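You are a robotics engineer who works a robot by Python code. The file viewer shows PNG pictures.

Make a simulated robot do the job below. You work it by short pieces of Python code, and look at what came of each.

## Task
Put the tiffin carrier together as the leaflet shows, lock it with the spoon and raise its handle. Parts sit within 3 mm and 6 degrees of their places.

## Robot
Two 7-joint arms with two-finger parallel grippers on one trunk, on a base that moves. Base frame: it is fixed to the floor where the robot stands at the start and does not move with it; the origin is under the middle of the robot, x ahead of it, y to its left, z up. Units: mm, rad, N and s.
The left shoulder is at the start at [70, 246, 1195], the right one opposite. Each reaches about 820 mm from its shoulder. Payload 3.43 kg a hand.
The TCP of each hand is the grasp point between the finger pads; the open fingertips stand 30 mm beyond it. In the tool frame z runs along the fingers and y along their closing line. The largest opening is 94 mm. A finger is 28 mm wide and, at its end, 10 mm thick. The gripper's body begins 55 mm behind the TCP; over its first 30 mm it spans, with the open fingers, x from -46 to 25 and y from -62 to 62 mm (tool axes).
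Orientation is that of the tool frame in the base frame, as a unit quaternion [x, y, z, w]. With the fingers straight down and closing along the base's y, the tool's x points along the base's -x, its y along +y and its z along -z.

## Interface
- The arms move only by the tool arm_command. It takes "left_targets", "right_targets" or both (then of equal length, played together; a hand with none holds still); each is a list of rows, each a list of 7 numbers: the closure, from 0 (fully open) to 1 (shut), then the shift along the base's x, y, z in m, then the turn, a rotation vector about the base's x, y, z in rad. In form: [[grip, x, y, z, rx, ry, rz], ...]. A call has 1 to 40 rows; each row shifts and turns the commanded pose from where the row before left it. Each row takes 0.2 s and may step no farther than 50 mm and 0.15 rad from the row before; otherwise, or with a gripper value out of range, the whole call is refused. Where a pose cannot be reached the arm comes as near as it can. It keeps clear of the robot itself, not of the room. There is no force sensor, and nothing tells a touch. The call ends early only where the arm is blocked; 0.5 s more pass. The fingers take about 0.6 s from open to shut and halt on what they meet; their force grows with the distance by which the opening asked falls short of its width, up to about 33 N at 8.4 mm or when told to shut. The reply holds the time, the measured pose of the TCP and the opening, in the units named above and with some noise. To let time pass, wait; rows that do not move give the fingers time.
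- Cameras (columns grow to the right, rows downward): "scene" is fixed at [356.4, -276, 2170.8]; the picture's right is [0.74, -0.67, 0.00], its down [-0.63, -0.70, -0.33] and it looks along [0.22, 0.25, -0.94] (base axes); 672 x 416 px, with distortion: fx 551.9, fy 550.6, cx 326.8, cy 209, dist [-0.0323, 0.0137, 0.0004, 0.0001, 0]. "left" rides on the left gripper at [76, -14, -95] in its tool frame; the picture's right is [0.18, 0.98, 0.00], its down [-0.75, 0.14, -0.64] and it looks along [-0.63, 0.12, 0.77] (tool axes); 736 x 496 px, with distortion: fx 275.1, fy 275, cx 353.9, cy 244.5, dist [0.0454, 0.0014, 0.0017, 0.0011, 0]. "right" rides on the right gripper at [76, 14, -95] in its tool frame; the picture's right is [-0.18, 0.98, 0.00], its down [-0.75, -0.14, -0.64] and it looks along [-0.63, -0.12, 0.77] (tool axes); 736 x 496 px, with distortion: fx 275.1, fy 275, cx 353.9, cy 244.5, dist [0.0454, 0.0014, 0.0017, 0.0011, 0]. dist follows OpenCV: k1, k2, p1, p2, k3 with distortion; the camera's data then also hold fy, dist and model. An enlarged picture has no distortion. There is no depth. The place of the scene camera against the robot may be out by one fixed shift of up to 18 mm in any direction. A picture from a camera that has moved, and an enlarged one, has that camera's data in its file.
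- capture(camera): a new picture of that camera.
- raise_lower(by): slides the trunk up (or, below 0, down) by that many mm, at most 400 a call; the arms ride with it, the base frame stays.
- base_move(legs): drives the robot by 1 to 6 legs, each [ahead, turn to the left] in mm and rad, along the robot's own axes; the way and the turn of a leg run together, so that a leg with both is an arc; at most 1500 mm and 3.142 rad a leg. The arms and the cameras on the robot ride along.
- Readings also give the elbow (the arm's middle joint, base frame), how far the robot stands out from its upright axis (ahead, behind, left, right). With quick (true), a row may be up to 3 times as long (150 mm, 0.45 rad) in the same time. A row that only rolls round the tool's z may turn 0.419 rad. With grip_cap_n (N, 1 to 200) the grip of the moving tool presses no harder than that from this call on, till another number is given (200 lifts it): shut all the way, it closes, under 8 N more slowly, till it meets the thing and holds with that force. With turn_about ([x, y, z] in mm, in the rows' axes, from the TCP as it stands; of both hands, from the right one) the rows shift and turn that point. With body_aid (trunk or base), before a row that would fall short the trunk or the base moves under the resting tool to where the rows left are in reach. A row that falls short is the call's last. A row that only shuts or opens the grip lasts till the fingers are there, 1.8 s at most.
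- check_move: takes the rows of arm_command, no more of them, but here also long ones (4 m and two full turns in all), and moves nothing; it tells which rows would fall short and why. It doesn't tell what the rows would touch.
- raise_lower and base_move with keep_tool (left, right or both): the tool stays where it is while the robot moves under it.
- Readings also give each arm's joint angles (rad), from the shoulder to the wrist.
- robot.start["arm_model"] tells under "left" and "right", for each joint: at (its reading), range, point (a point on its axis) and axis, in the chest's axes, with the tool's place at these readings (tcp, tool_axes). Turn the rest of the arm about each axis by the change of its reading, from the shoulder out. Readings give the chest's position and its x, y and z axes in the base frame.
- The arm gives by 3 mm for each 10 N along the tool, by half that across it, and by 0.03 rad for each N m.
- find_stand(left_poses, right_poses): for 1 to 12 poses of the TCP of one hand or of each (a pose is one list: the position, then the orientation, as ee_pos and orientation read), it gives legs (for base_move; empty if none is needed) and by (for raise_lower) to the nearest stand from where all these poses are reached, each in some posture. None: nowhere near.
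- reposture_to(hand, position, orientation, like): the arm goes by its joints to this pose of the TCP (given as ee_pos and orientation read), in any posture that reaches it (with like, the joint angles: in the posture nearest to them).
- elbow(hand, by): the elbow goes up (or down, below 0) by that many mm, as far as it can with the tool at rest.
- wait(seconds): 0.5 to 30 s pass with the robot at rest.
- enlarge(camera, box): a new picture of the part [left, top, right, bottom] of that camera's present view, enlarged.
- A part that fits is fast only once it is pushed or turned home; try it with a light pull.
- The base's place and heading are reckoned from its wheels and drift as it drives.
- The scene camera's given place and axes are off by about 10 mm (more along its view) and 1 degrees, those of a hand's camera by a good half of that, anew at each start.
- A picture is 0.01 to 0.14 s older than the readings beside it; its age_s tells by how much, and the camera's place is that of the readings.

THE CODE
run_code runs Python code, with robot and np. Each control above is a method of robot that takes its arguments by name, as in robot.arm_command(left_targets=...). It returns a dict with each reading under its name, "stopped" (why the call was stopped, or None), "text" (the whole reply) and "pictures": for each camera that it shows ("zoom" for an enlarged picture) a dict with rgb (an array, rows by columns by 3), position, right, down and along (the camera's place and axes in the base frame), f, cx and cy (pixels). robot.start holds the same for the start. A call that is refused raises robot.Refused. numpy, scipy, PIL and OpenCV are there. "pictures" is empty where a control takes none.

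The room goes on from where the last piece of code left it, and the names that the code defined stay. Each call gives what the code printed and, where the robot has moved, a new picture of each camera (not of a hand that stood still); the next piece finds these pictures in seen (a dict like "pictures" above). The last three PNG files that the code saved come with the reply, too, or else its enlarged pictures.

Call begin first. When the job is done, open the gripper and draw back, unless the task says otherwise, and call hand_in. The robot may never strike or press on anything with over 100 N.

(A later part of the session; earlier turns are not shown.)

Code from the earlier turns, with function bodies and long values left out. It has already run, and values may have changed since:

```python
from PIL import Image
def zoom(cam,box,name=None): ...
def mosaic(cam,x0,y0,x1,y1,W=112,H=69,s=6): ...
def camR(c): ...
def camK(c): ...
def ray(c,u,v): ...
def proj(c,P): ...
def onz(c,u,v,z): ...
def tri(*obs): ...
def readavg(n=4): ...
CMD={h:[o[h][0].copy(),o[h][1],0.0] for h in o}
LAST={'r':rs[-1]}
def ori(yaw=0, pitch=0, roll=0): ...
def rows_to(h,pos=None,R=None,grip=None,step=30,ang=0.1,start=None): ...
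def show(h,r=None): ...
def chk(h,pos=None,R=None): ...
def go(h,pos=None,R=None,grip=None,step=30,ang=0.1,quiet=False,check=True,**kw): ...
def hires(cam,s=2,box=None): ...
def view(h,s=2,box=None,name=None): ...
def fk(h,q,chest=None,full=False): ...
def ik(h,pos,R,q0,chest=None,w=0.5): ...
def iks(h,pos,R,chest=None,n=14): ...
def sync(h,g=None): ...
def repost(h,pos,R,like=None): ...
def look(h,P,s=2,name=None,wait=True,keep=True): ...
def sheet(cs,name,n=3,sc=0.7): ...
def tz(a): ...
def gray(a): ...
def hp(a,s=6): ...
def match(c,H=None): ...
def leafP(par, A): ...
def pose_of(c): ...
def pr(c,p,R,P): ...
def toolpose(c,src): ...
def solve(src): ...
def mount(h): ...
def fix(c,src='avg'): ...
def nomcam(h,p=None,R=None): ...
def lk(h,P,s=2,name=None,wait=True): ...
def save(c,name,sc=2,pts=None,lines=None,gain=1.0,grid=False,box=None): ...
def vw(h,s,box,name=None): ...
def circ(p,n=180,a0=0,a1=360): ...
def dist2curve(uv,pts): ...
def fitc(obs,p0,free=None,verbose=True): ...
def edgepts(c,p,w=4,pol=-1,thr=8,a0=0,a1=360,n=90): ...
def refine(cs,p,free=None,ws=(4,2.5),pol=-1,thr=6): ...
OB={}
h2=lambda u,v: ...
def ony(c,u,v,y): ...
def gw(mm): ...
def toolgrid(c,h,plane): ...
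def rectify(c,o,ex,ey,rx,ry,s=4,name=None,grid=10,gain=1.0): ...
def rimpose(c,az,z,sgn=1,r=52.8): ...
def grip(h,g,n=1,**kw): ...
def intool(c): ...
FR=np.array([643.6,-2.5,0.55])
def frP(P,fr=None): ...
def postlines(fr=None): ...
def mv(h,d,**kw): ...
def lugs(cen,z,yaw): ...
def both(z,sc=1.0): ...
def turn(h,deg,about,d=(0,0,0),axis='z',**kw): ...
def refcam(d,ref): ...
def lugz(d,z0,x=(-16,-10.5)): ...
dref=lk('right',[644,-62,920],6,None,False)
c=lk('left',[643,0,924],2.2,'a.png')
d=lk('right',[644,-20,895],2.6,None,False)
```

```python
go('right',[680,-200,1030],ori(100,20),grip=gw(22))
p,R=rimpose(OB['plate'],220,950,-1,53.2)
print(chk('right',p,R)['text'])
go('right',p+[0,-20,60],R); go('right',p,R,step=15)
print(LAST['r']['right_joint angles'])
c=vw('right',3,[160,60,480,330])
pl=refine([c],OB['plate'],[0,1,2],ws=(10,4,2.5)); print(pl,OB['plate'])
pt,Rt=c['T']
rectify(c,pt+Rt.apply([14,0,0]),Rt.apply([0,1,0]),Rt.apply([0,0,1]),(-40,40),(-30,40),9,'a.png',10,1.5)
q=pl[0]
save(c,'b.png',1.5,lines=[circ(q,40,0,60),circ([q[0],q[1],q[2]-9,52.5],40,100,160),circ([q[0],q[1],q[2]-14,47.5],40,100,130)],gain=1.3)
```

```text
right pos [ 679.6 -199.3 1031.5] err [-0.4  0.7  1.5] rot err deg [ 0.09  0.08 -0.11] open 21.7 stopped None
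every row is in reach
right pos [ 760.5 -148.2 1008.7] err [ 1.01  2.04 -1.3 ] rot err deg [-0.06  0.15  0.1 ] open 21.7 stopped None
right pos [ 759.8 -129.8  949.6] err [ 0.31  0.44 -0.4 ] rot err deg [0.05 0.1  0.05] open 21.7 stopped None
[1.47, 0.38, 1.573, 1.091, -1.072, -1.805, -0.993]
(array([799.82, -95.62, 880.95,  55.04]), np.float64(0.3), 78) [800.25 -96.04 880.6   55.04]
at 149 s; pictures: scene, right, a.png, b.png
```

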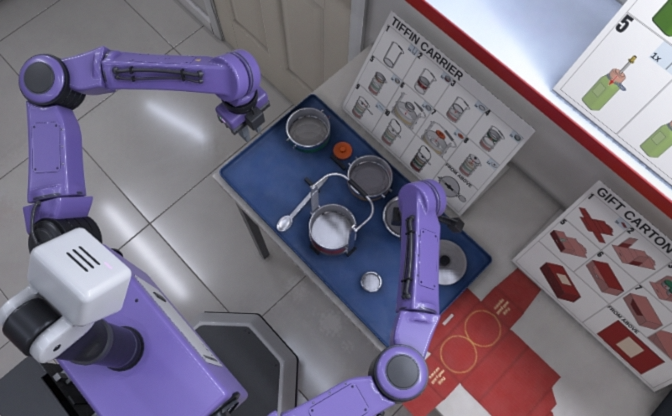

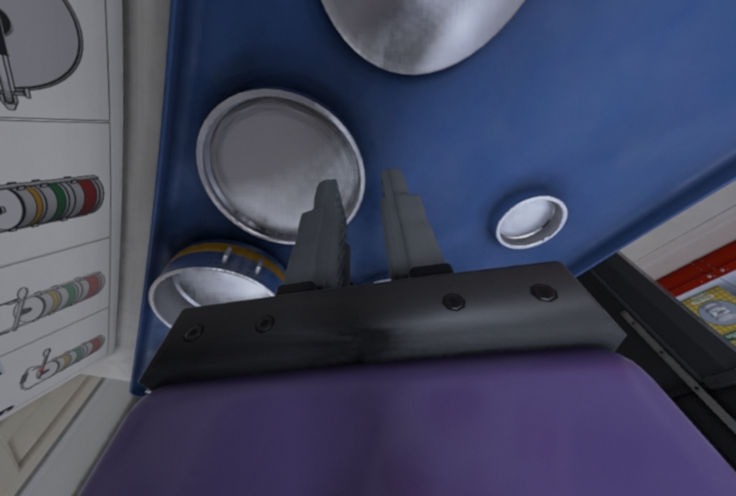

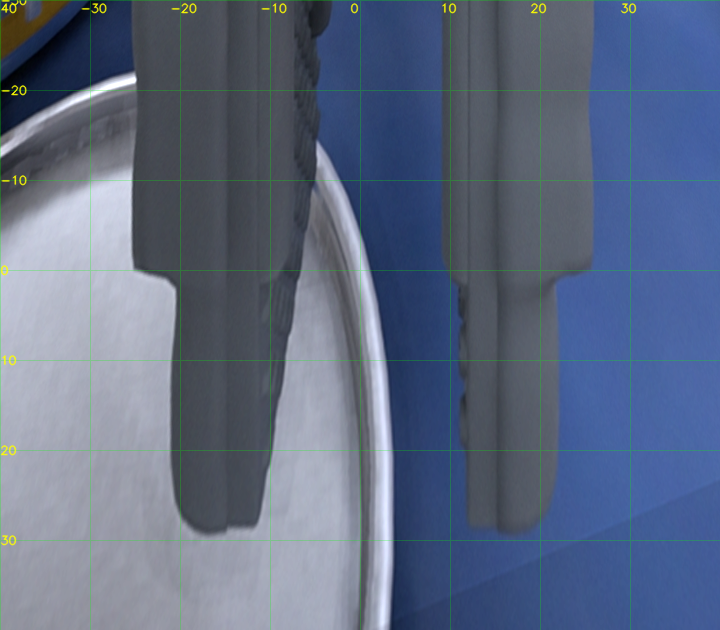

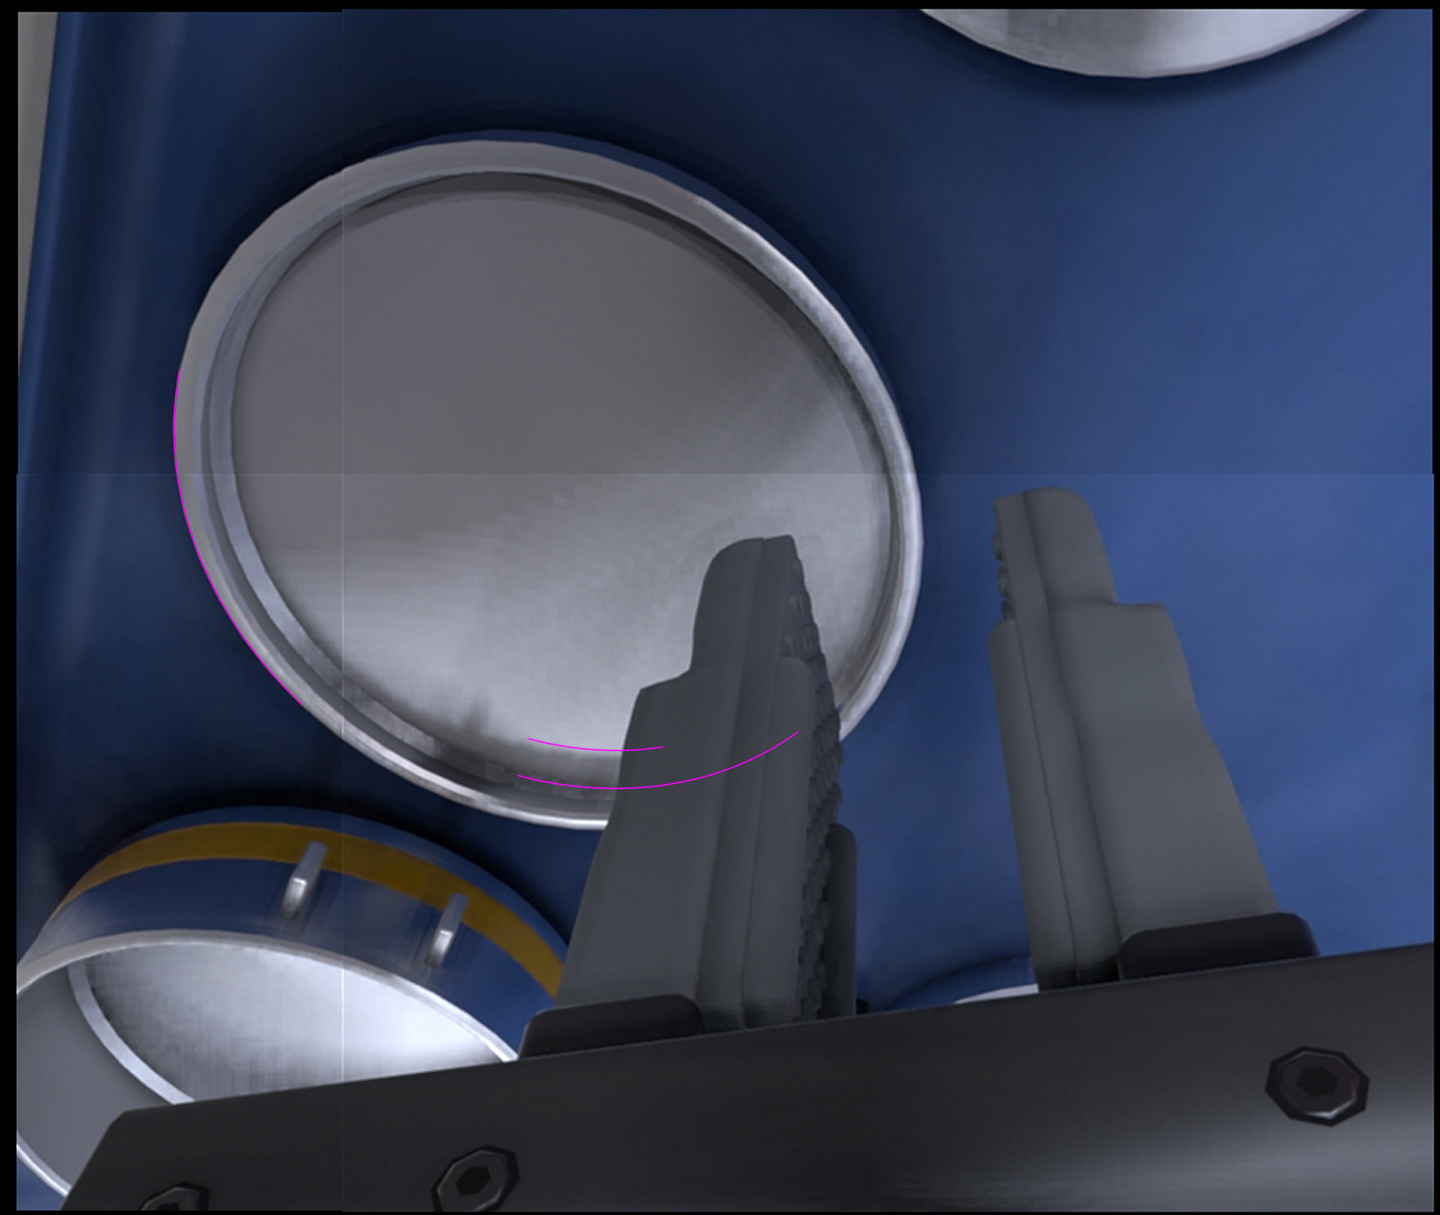

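```python
p,R=rimpose([800.0,-95.8],220,903.3,-1,52.6); go('right',p,R,step=8)
grip('right',gw(11)); grip('right',1.0,3)
c0=vw('right',2.5,[110,60,400,300])
print(refine([c0],[800,-95.8,880.8,55,0.01,0.01],[0,1,2,4,5],ws=(12,6,3)))
mv('right',[0,0,20],step=5)
c1=vw('right',2.5,[110,60,400,300])
pl=refine([c1],[800,-95.8,900.6,55,0.01,0.01],[0,1,2,4,5],ws=(14,6,3));print(pl)
Image.fromarray(np.hstack([c0['rgb'],save(c1,None,1,lines=[circ(pl[0])])])).save('a.png')
```

```text
right pos [ 759.4 -129.4  903.6] err [-0.31  0.21  0.3 ] rot err deg [ 0.15  0.06 -0.05] open 22.1 stopped None
right pos [ 759.4 -129.3  903.7] err [-0.31  0.31  0.4 ] rot err deg [ 0.21 -0.1  -0.05] open 10.9 stopped None
right pos [ 759.5 -129.2  903.7] err [-0.21  0.41  0.4 ] rot err deg [ 0.21 -0.1  -0.16] open 4.3 stopped None
(array([799.99, -95.36, 880.56,  55.  ,   0.24,  -0.19]), np.float64(0.48), 60)
right pos [ 761.  -130.4  922.9] err [ 1.29 -0.79 -0.4 ] rot err deg [ 0.1  -0.05 -0.05] open 4.3 stopped None
(array([800.19, -96.06, 900.23,  55.  ,  -0.05,  -0.08]), np.float64(0.49), 60)
at 154 s; pictures: scene, right, a.png
```

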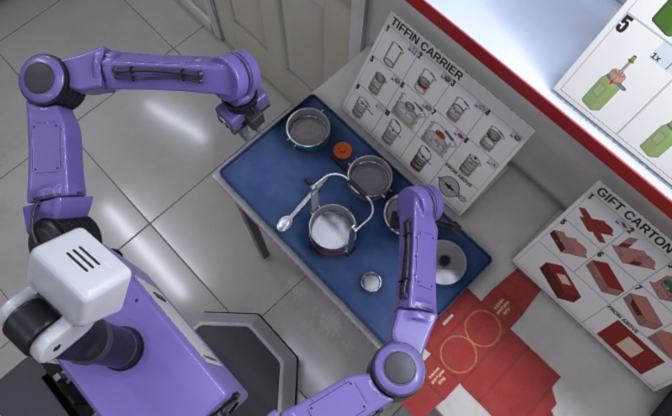

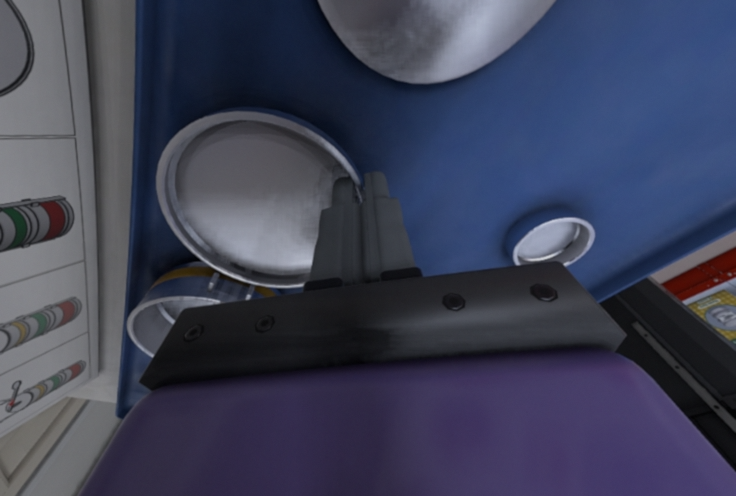

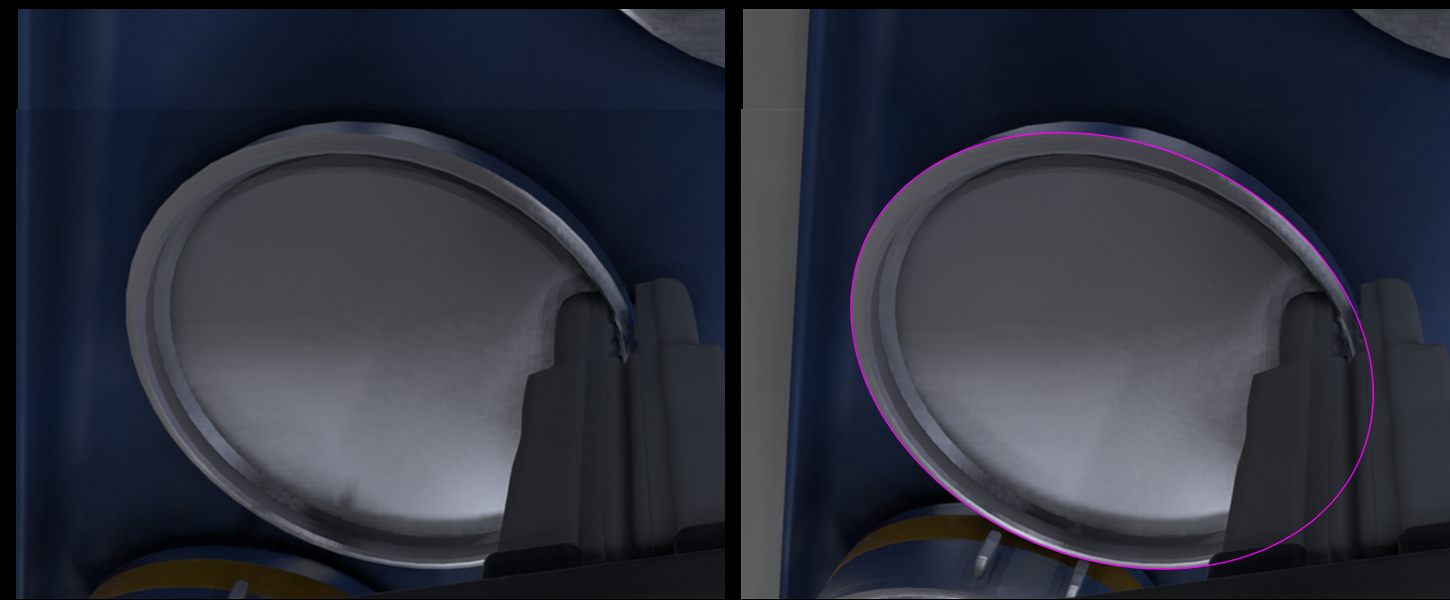

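```python
mv('right',[0,-25,60],step=15,quiet=True)
go('right',[*CMD['right'][0][:2],1135],step=25,quiet=True)
go('left',[660,190,1100],ori(-90,45),grip=0)
p,R=rimpose(FR,180.5,1135,-1,52.6)
go('right',[660,-150,1135],R,step=20,ang=0.07,quiet=True)
go('right',p,R,step=20)
go('right',p+[0,0,-25],R,step=8)
c1=vw('right',2.5,[110,40,400,300])
pl=refine([c1],[FR[0],FR[1],1087,55,0.01,0.01],[0,1,2,4,5],ws=(14,6,3));print(pl)
save(c1,'a.png',2,lines=[circ(pl[0])]+postlines())
d=lk('left',[644,0,1060],2.6,None,False); save(d,'b.png',1.5,lines=[circ(pl[0])]+postlines())
```

```text
left pos [ 662.7  191.2 1100.8] err [2.7 1.2 0.8] rot err deg [ 0.03 -0.02 -0.26] open 93.9 stopped None
right pos [ 590.5   -3.5 1135. ] err [-0.5  -0.54  0.  ] rot err deg [ 0.   -0.16  0.23] open 4.4 stopped None
right pos [ 590.8   -2.7 1109.5] err [-0.2   0.26 -0.5 ] rot err deg [ 0.   -0.16  0.23] open 4.4 stopped None
(array([ 643.87,   -1.28, 1085.04,   55.  ,   -0.12,   -1.16]), np.float64(0.87), 58)
at 167 s; pictures: scene, right, left, a.png, b.png
```

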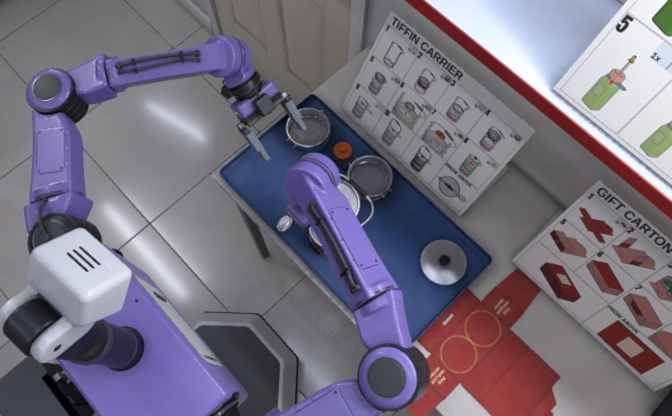

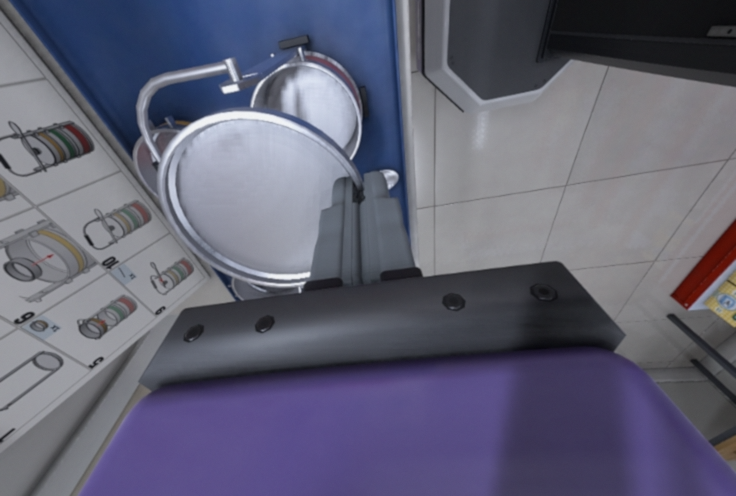

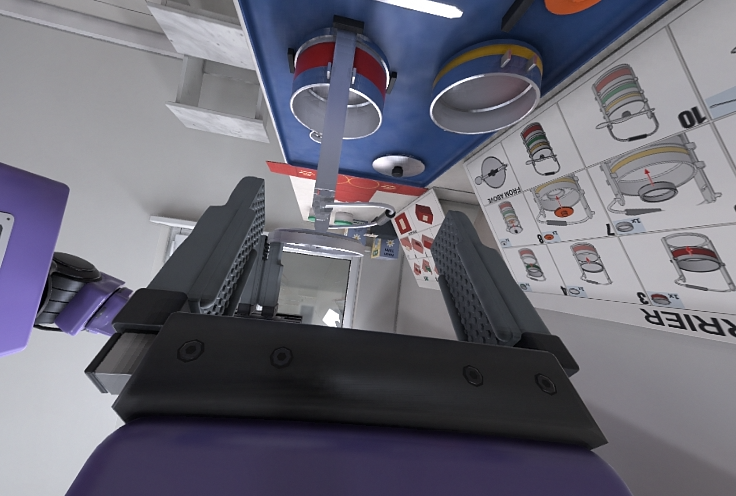

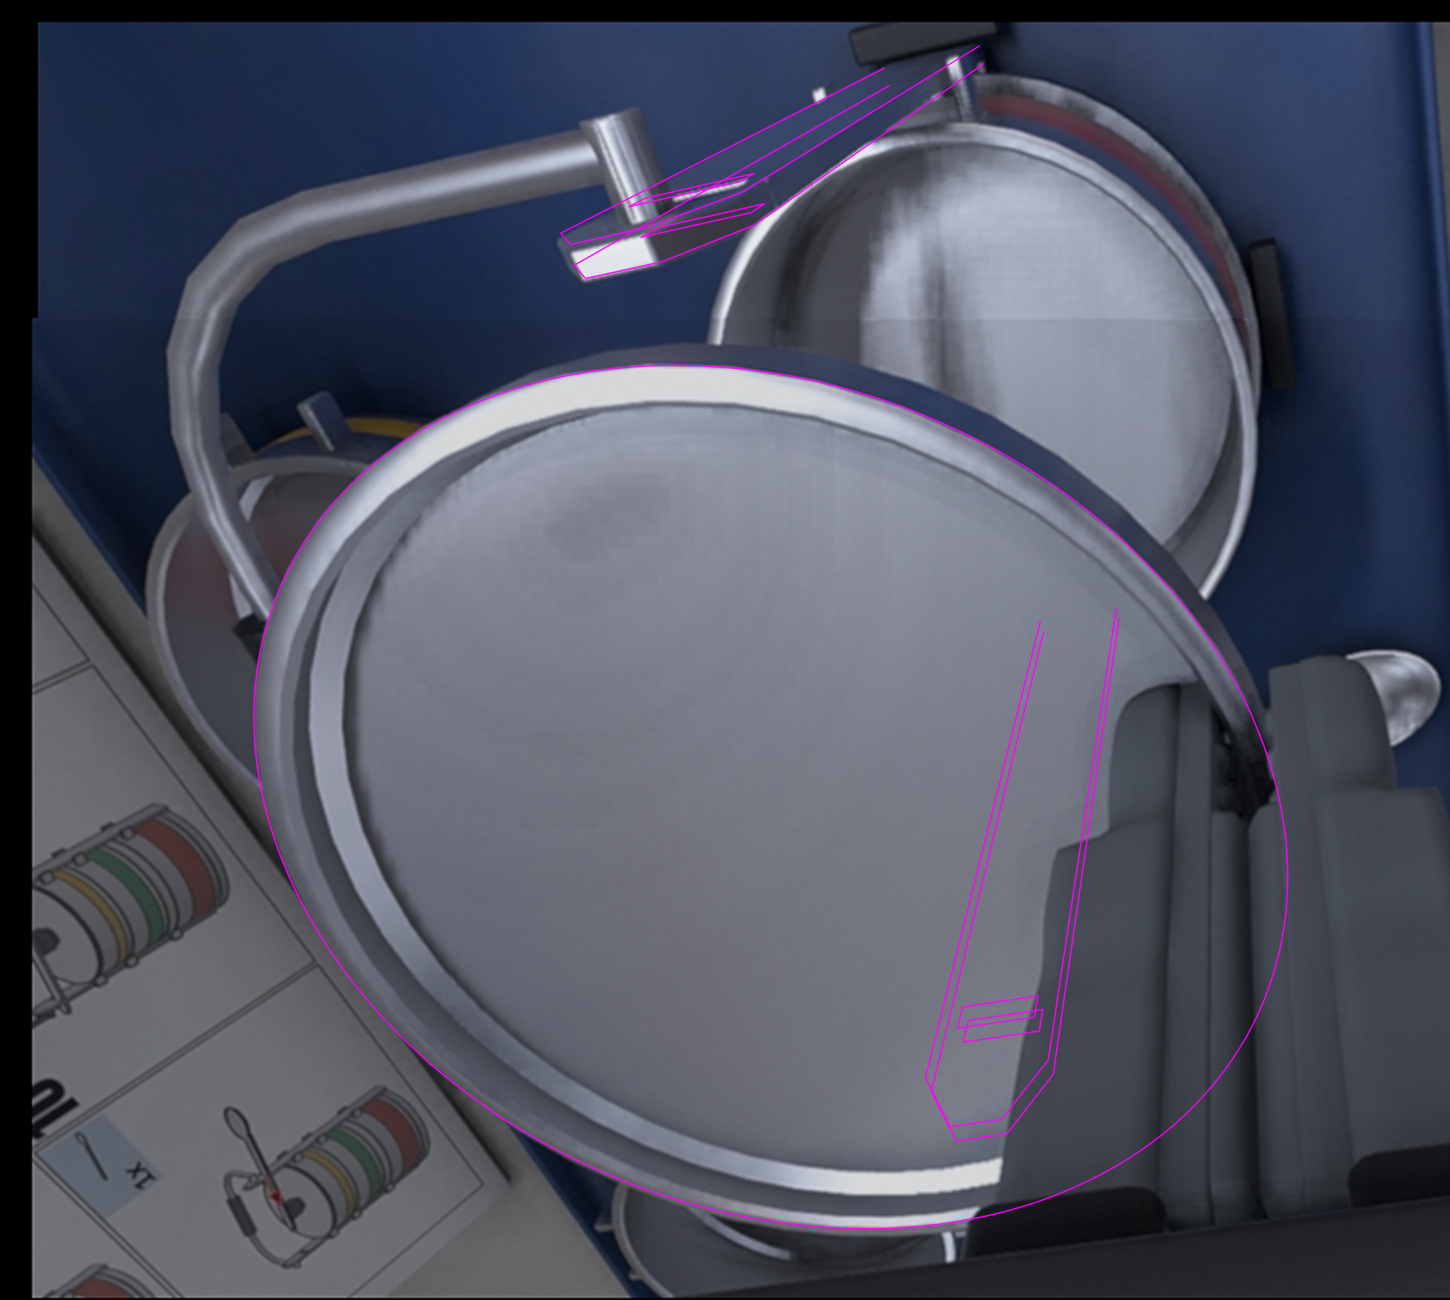

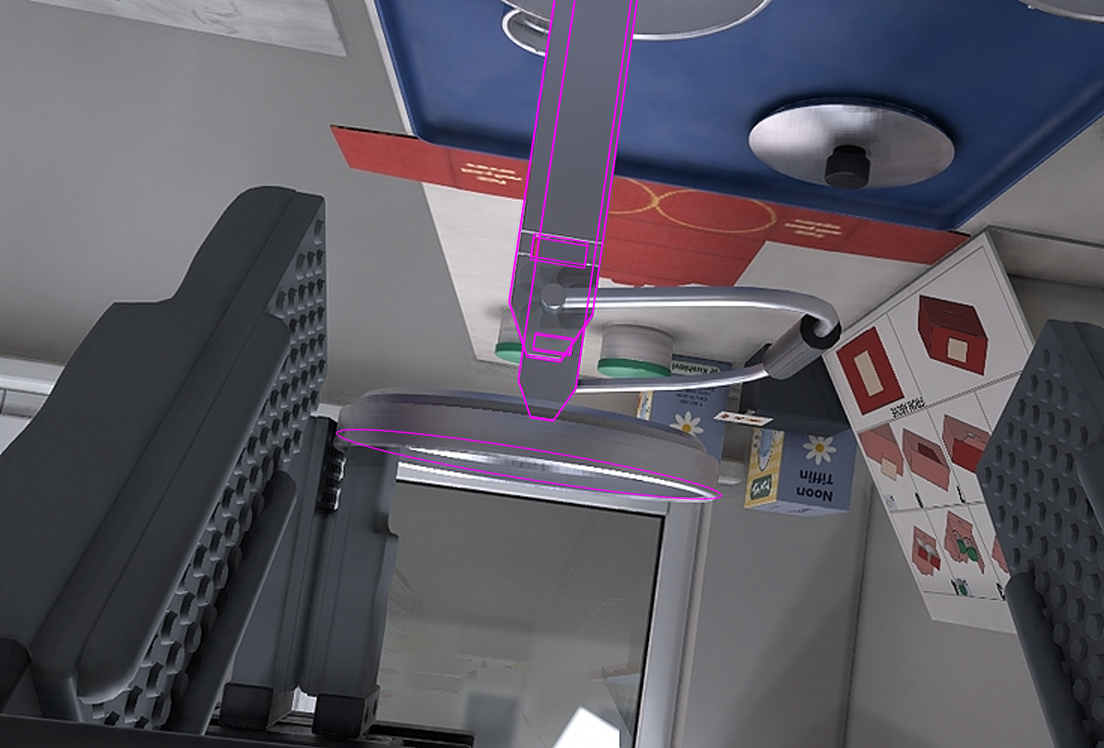

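```python
print(refine([c1],[FR[0],FR[1],1087,55],[0,1,2],ws=(8,4,3)),refine([c1],[FR[0],FR[1],924.3,55],[0,1],ws=(6,4,2)))
mv('right',[0,0,-40],step=6)
mv('right',[0,0,-60],step=10,quiet=True)
go('left',[660,190,990],ori(-90,45))
go('right',[*CMD['right'][0][:2],970],step=8)
c1=vw('right',2.5,[110,40,400,300])
pl=refine([c1],[FR[0],FR[1],947,55],[0,1,2],ws=(10,6,3));print(pl)
save(c1,'a.png',2,lines=[circ(pl[0]),circ([FR[0],FR[1],924.3,55],60,200,290)]+postlines())
d=lk('left',[644,20,930],3.5,None,False); save(d,'b.png',2,gain=1.2)
```

```text
(array([ 643.08,   -1.58, 1086.84,   55.  ]), np.float64(0.54), 52) (array([644.37,  -1.73, 924.3 ,  55.  ]), np.float64(0.82), 36)
right pos [ 590.6   -3.9 1070.4] err [-0.4  -0.94  0.4 ] rot err deg [ 0.   -0.16  0.23] open 4.4 stopped None
left pos [662.1 191.  989.3] err [ 2.1  1.  -0.7] rot err deg [ 0.1  -0.03 -0.07] open 93.9 stopped None
right pos [589.5  -2.9 970.4] err [-1.5   0.06  0.4 ] rot err deg [ 0.   -0.16  0.23] open 4.4 stopped None
(array([642.8 ,  -1.32, 946.37,  55.  ]), np.float64(0.88), 49)
at 173 s; pictures: scene, right, left, a.png, b.png
```

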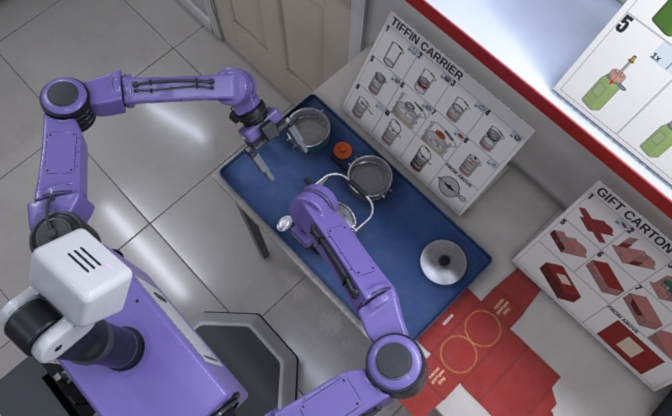

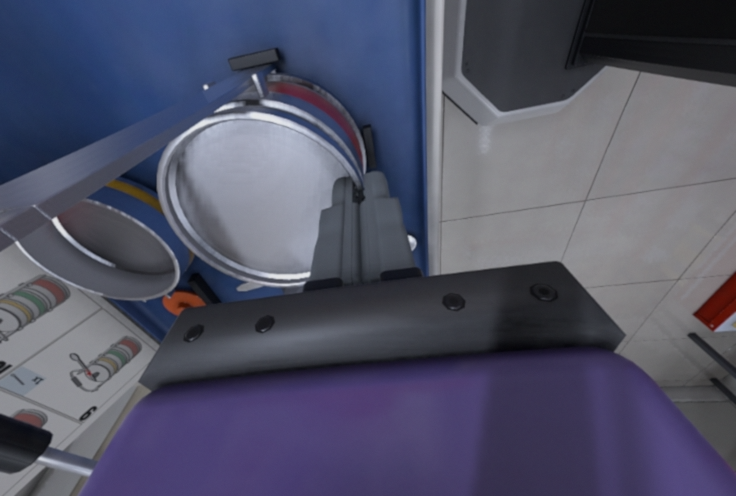

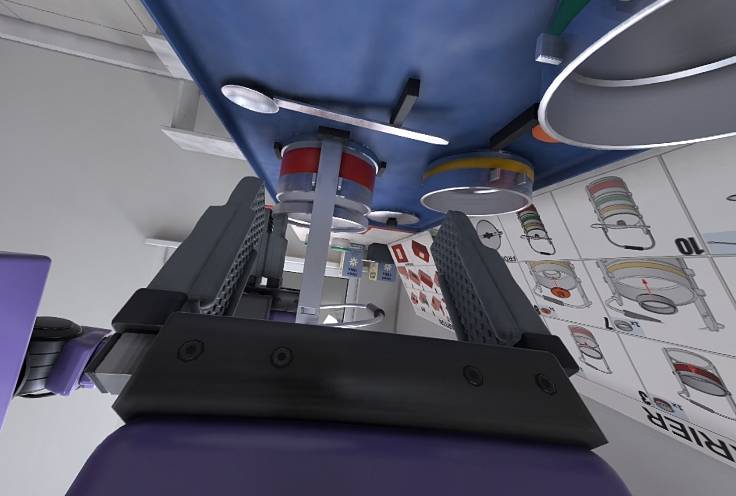

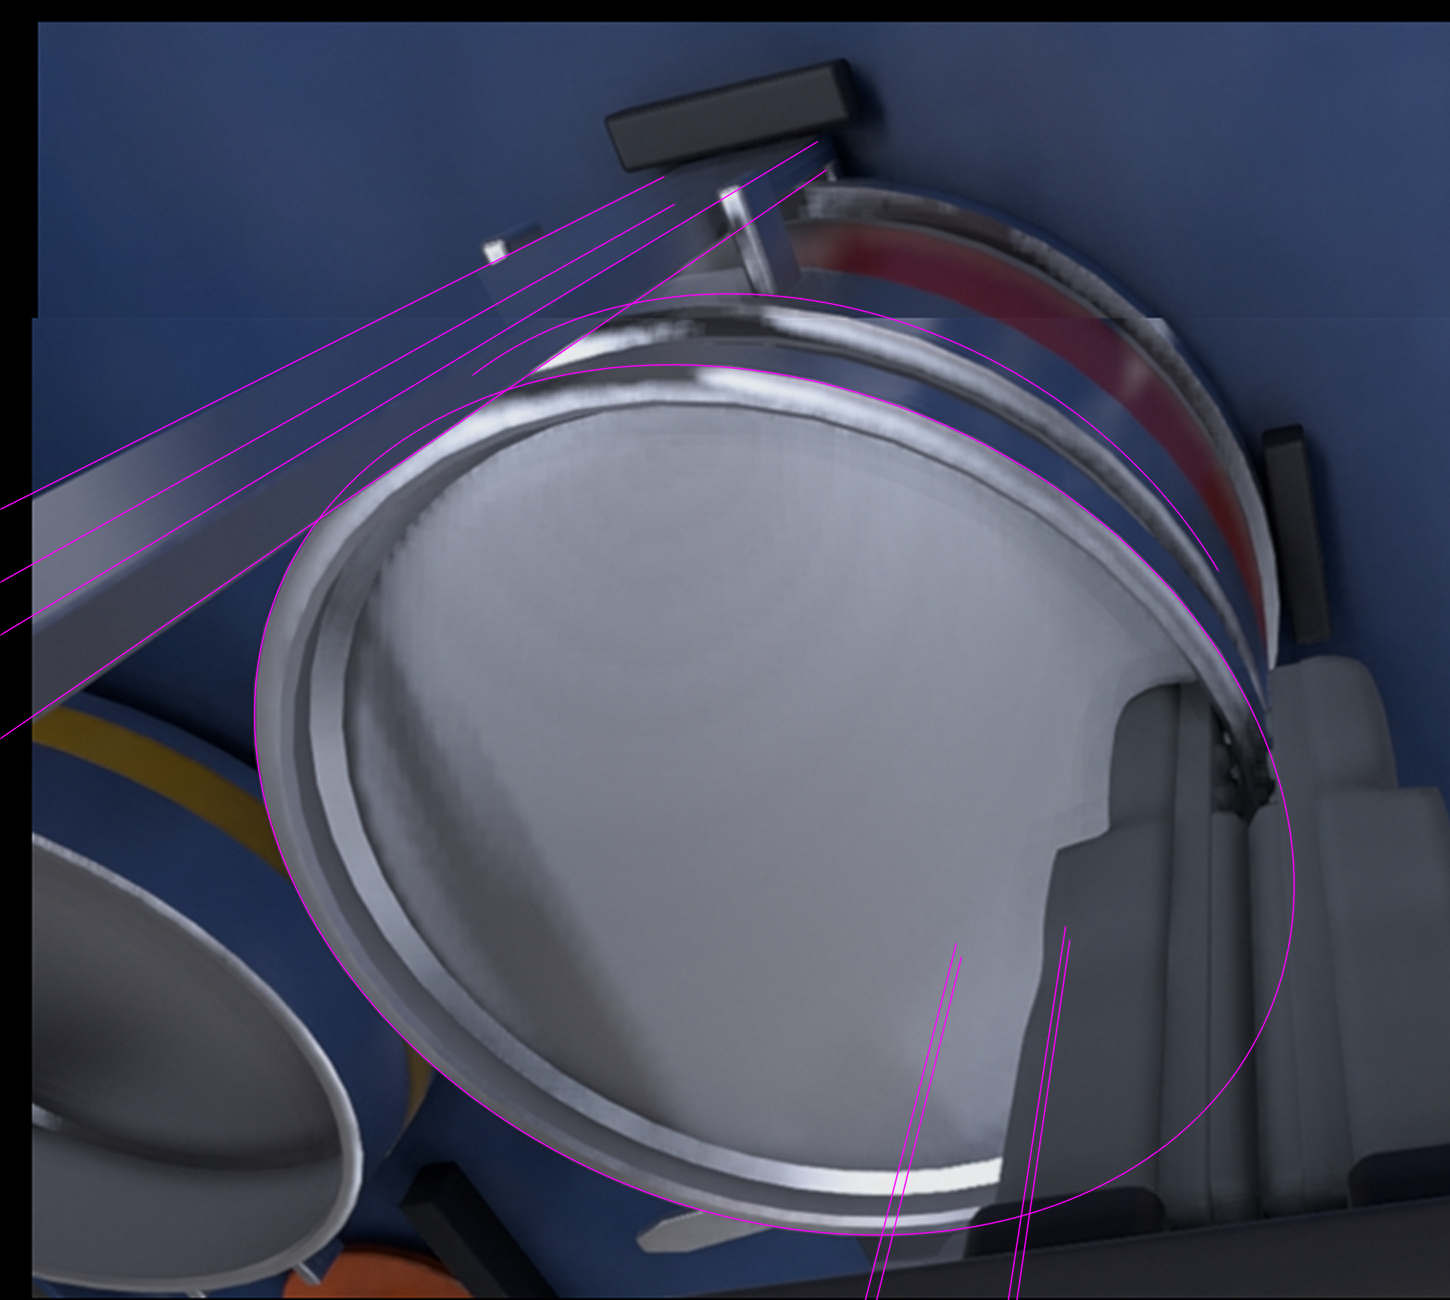

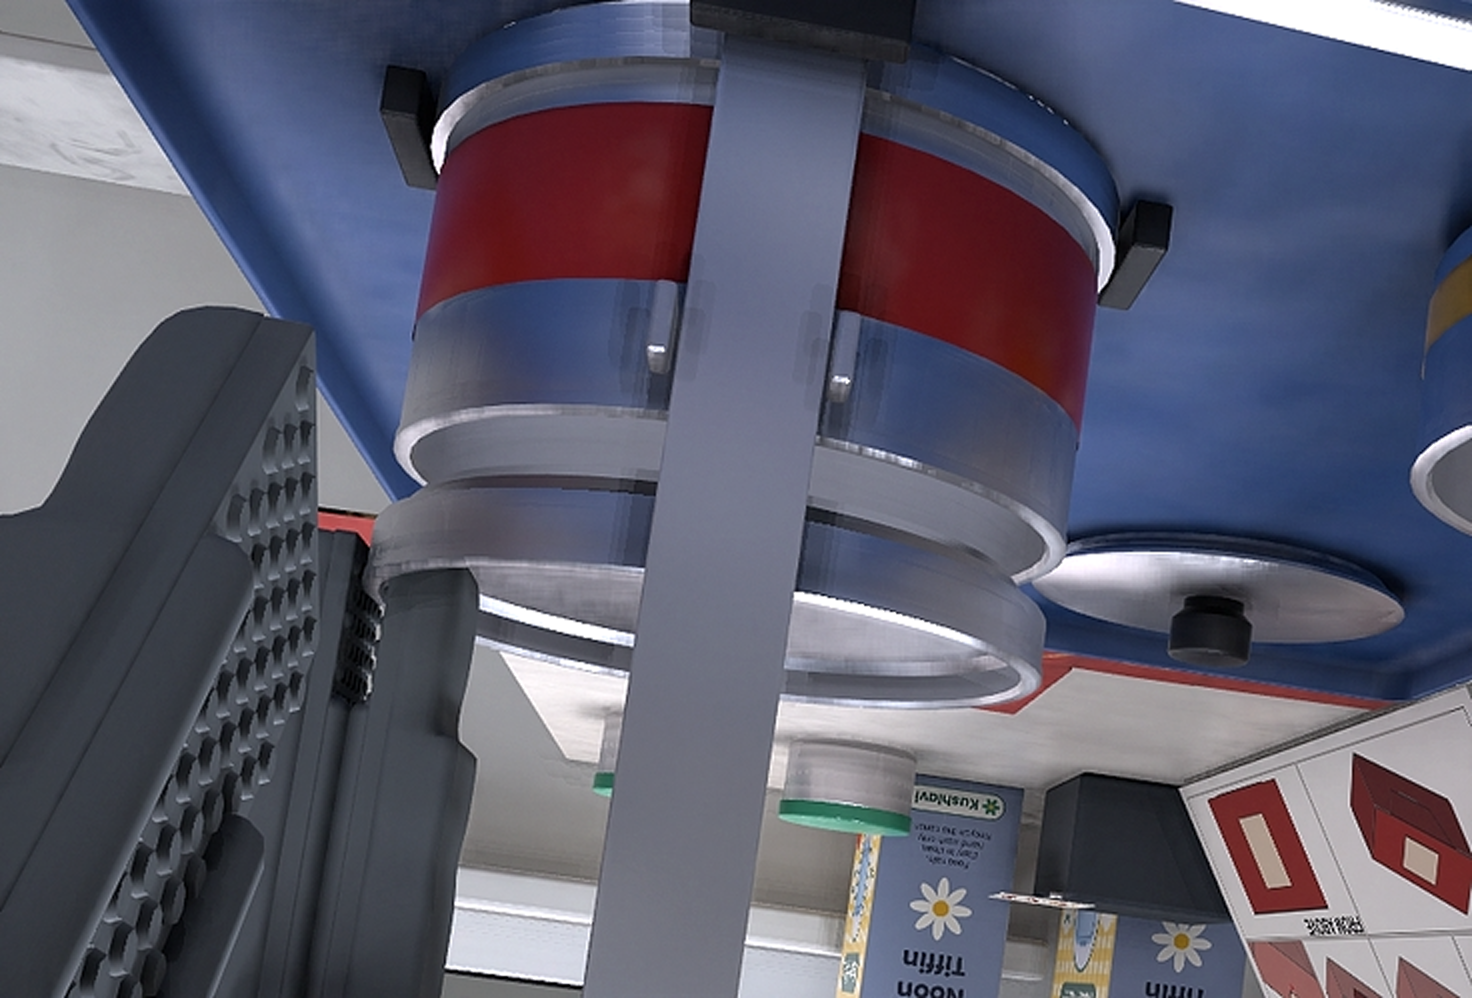

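```python
def side(h,z,s=3.8,zr=30,name='b.png',wait=True):
    d=lk(h,[644,0,z],s,None,wait)
    rectify(d,[FR[0],FR[1],0],[1,0,0],[0,0,-1],(-70,70),(-z-zr,-z+zr),11,name,5,1.3); return d
mv('right',[1.3,0,-5],step=2)
d=side('left',925)
```

```text
right pos [591.2  -3.1 965.7] err [-1.1  -0.14  0.7 ] rot err deg [ 0.   -0.16  0.23] open 4.4 stopped None
at 175 s; pictures: scene, right, b.png
```

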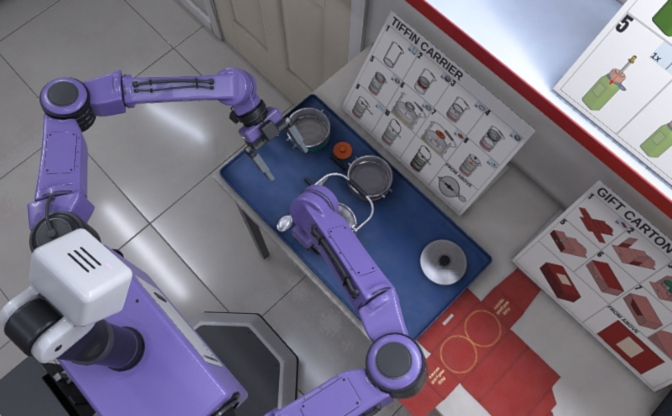

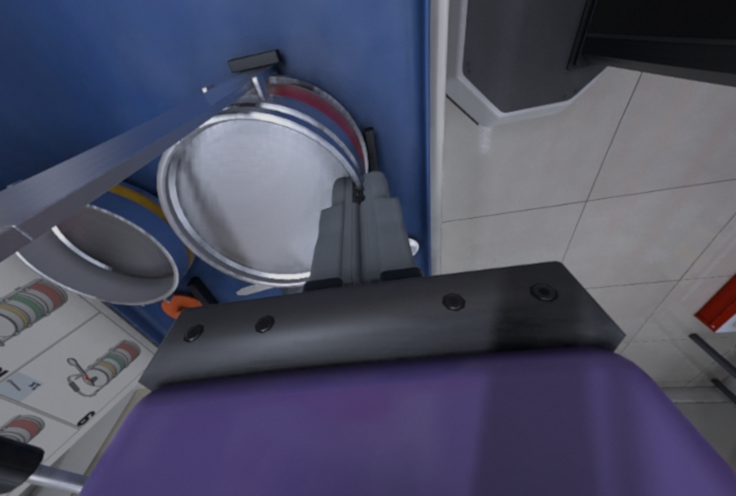

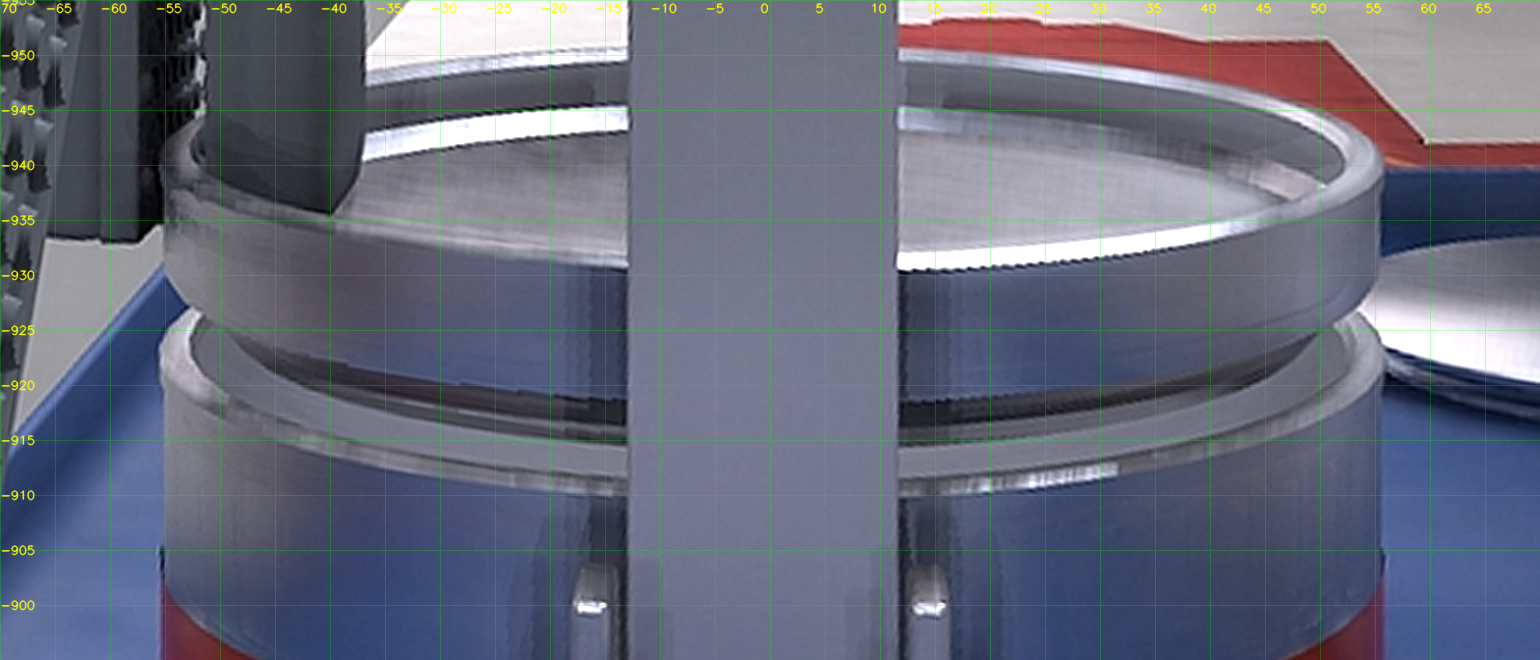

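```python
mv('right',[-0.2,0,-6.3],step=1.5)
d=side('left',925)
```

```text
right pos [592.5  -3.5 958.7] err [ 0.4  -0.54  0.  ] rot err deg [-0.08 -0.24  0.23] open 4.4 stopped None
at 177 s; pictures: scene, right, b.png
```

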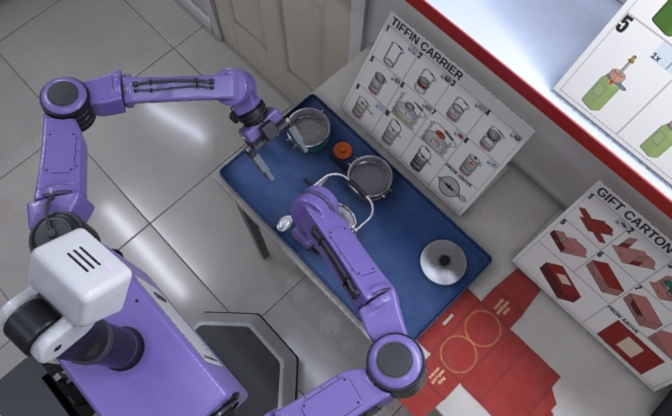

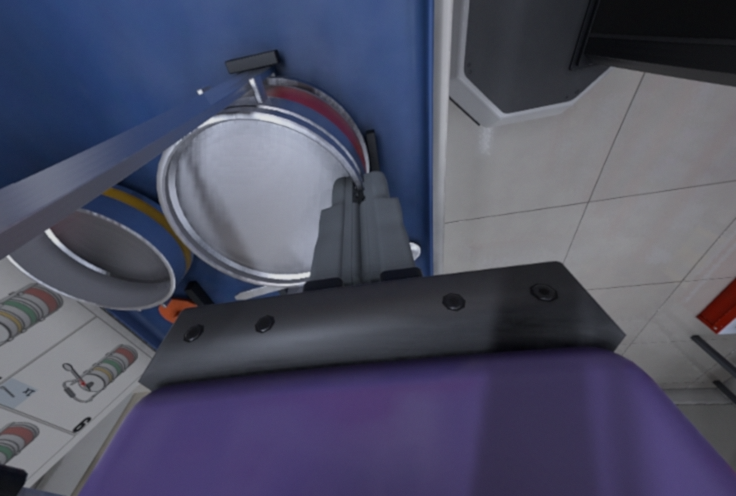

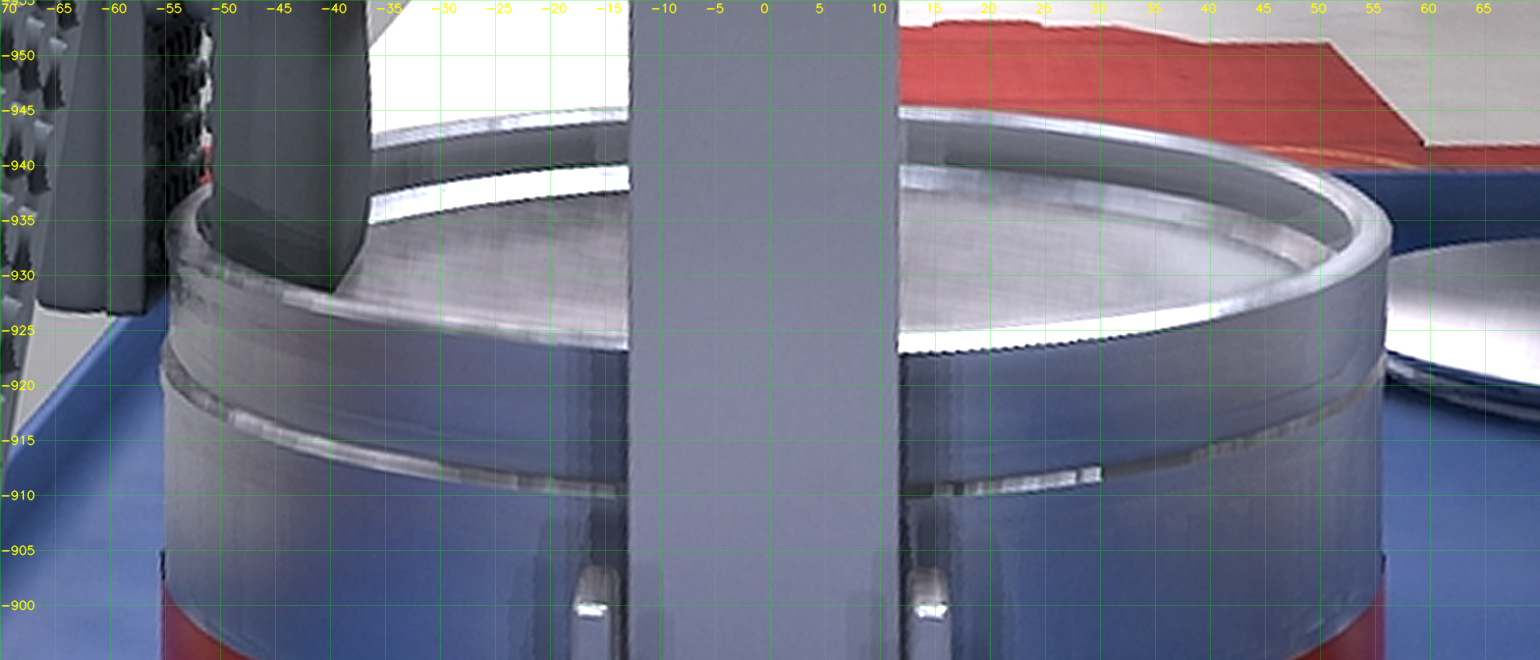

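```python
mv('right',[-0.4,0,-0.2])
grip('right',gw(18),3)
mv('right',[0,0,45],step=10)
c=lk('right',[643,0,935],2.2,'b.png'); print(refine([c],[FR[0],FR[1],935.5,55,.01,.01],[0,1,2,4,5],ws=(8,4,2.5)))
go('right',[585,-3,1125],step=20,quiet=True)
go('right',[620,-190,1135],quiet=True)
go('right',[653,-170,1135],ori(90,45),grip=0)
go('left',[660,230,1060],quiet=True)
p,R=rimpose(OB['green'],271.5,975)
go('left',p+[0,0,50],R,grip=gw(22)); go('left',p,R,step=15)
c=vw('left',2.5,[280,40,640,340])
gr=refine([c],OB['green'],[0,1,2],ws=(10,4,2.5)); print(gr,OB['green'],LAST['r']['left_joint angles'])
save(c,'a.png',1.5,lines=[circ(gr[0])])
```

```text
right pos [592.4  -3.5 958.6] err [ 0.7  -0.54  0.1 ] rot err deg [-0.08 -0.24  0.23] open 4.4 stopped None
right pos [592.   -3.9 958.4] err [ 0.3  -0.94 -0.1 ] rot err deg [-0.08 -0.24  0.23] open 18.5 stopped None
right pos [ 592.4   -3.2 1003.2] err [ 0.7  -0.24 -0.3 ] rot err deg [-0.08 -0.24  0.23] open 18.4 stopped None
(array([644.54,  -2.12, 935.06,  55.  ,   0.02,  -0.37]), np.float64(0.44), 65)
right pos [ 652.7 -170.  1134.9] err [-0.3  0.  -0.1] rot err deg [ 0.23 -0.36  0.03] open 94.0 stopped None
left pos [ 784.5  182.5 1026.2] err [1.7 1.4 1.2] rot err deg [ 0.23  0.12 -0.24] open 22.0 stopped None
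left pos [783.3 181.6 976.4] err [0.5 0.5 1.4] rot err deg [ 0.23  0.12 -0.35] open 22.0 stopped None
(array([781.74, 234.19, 909.6 ,  54.91]), np.float64(0.39), 76) [781.42 233.89 909.78  54.91] [1.805, 0.333, 0.988, 0.979, -0.637, -1.546, 0.988]
at 194 s; pictures: scene, right, left, b.png, a.png
```

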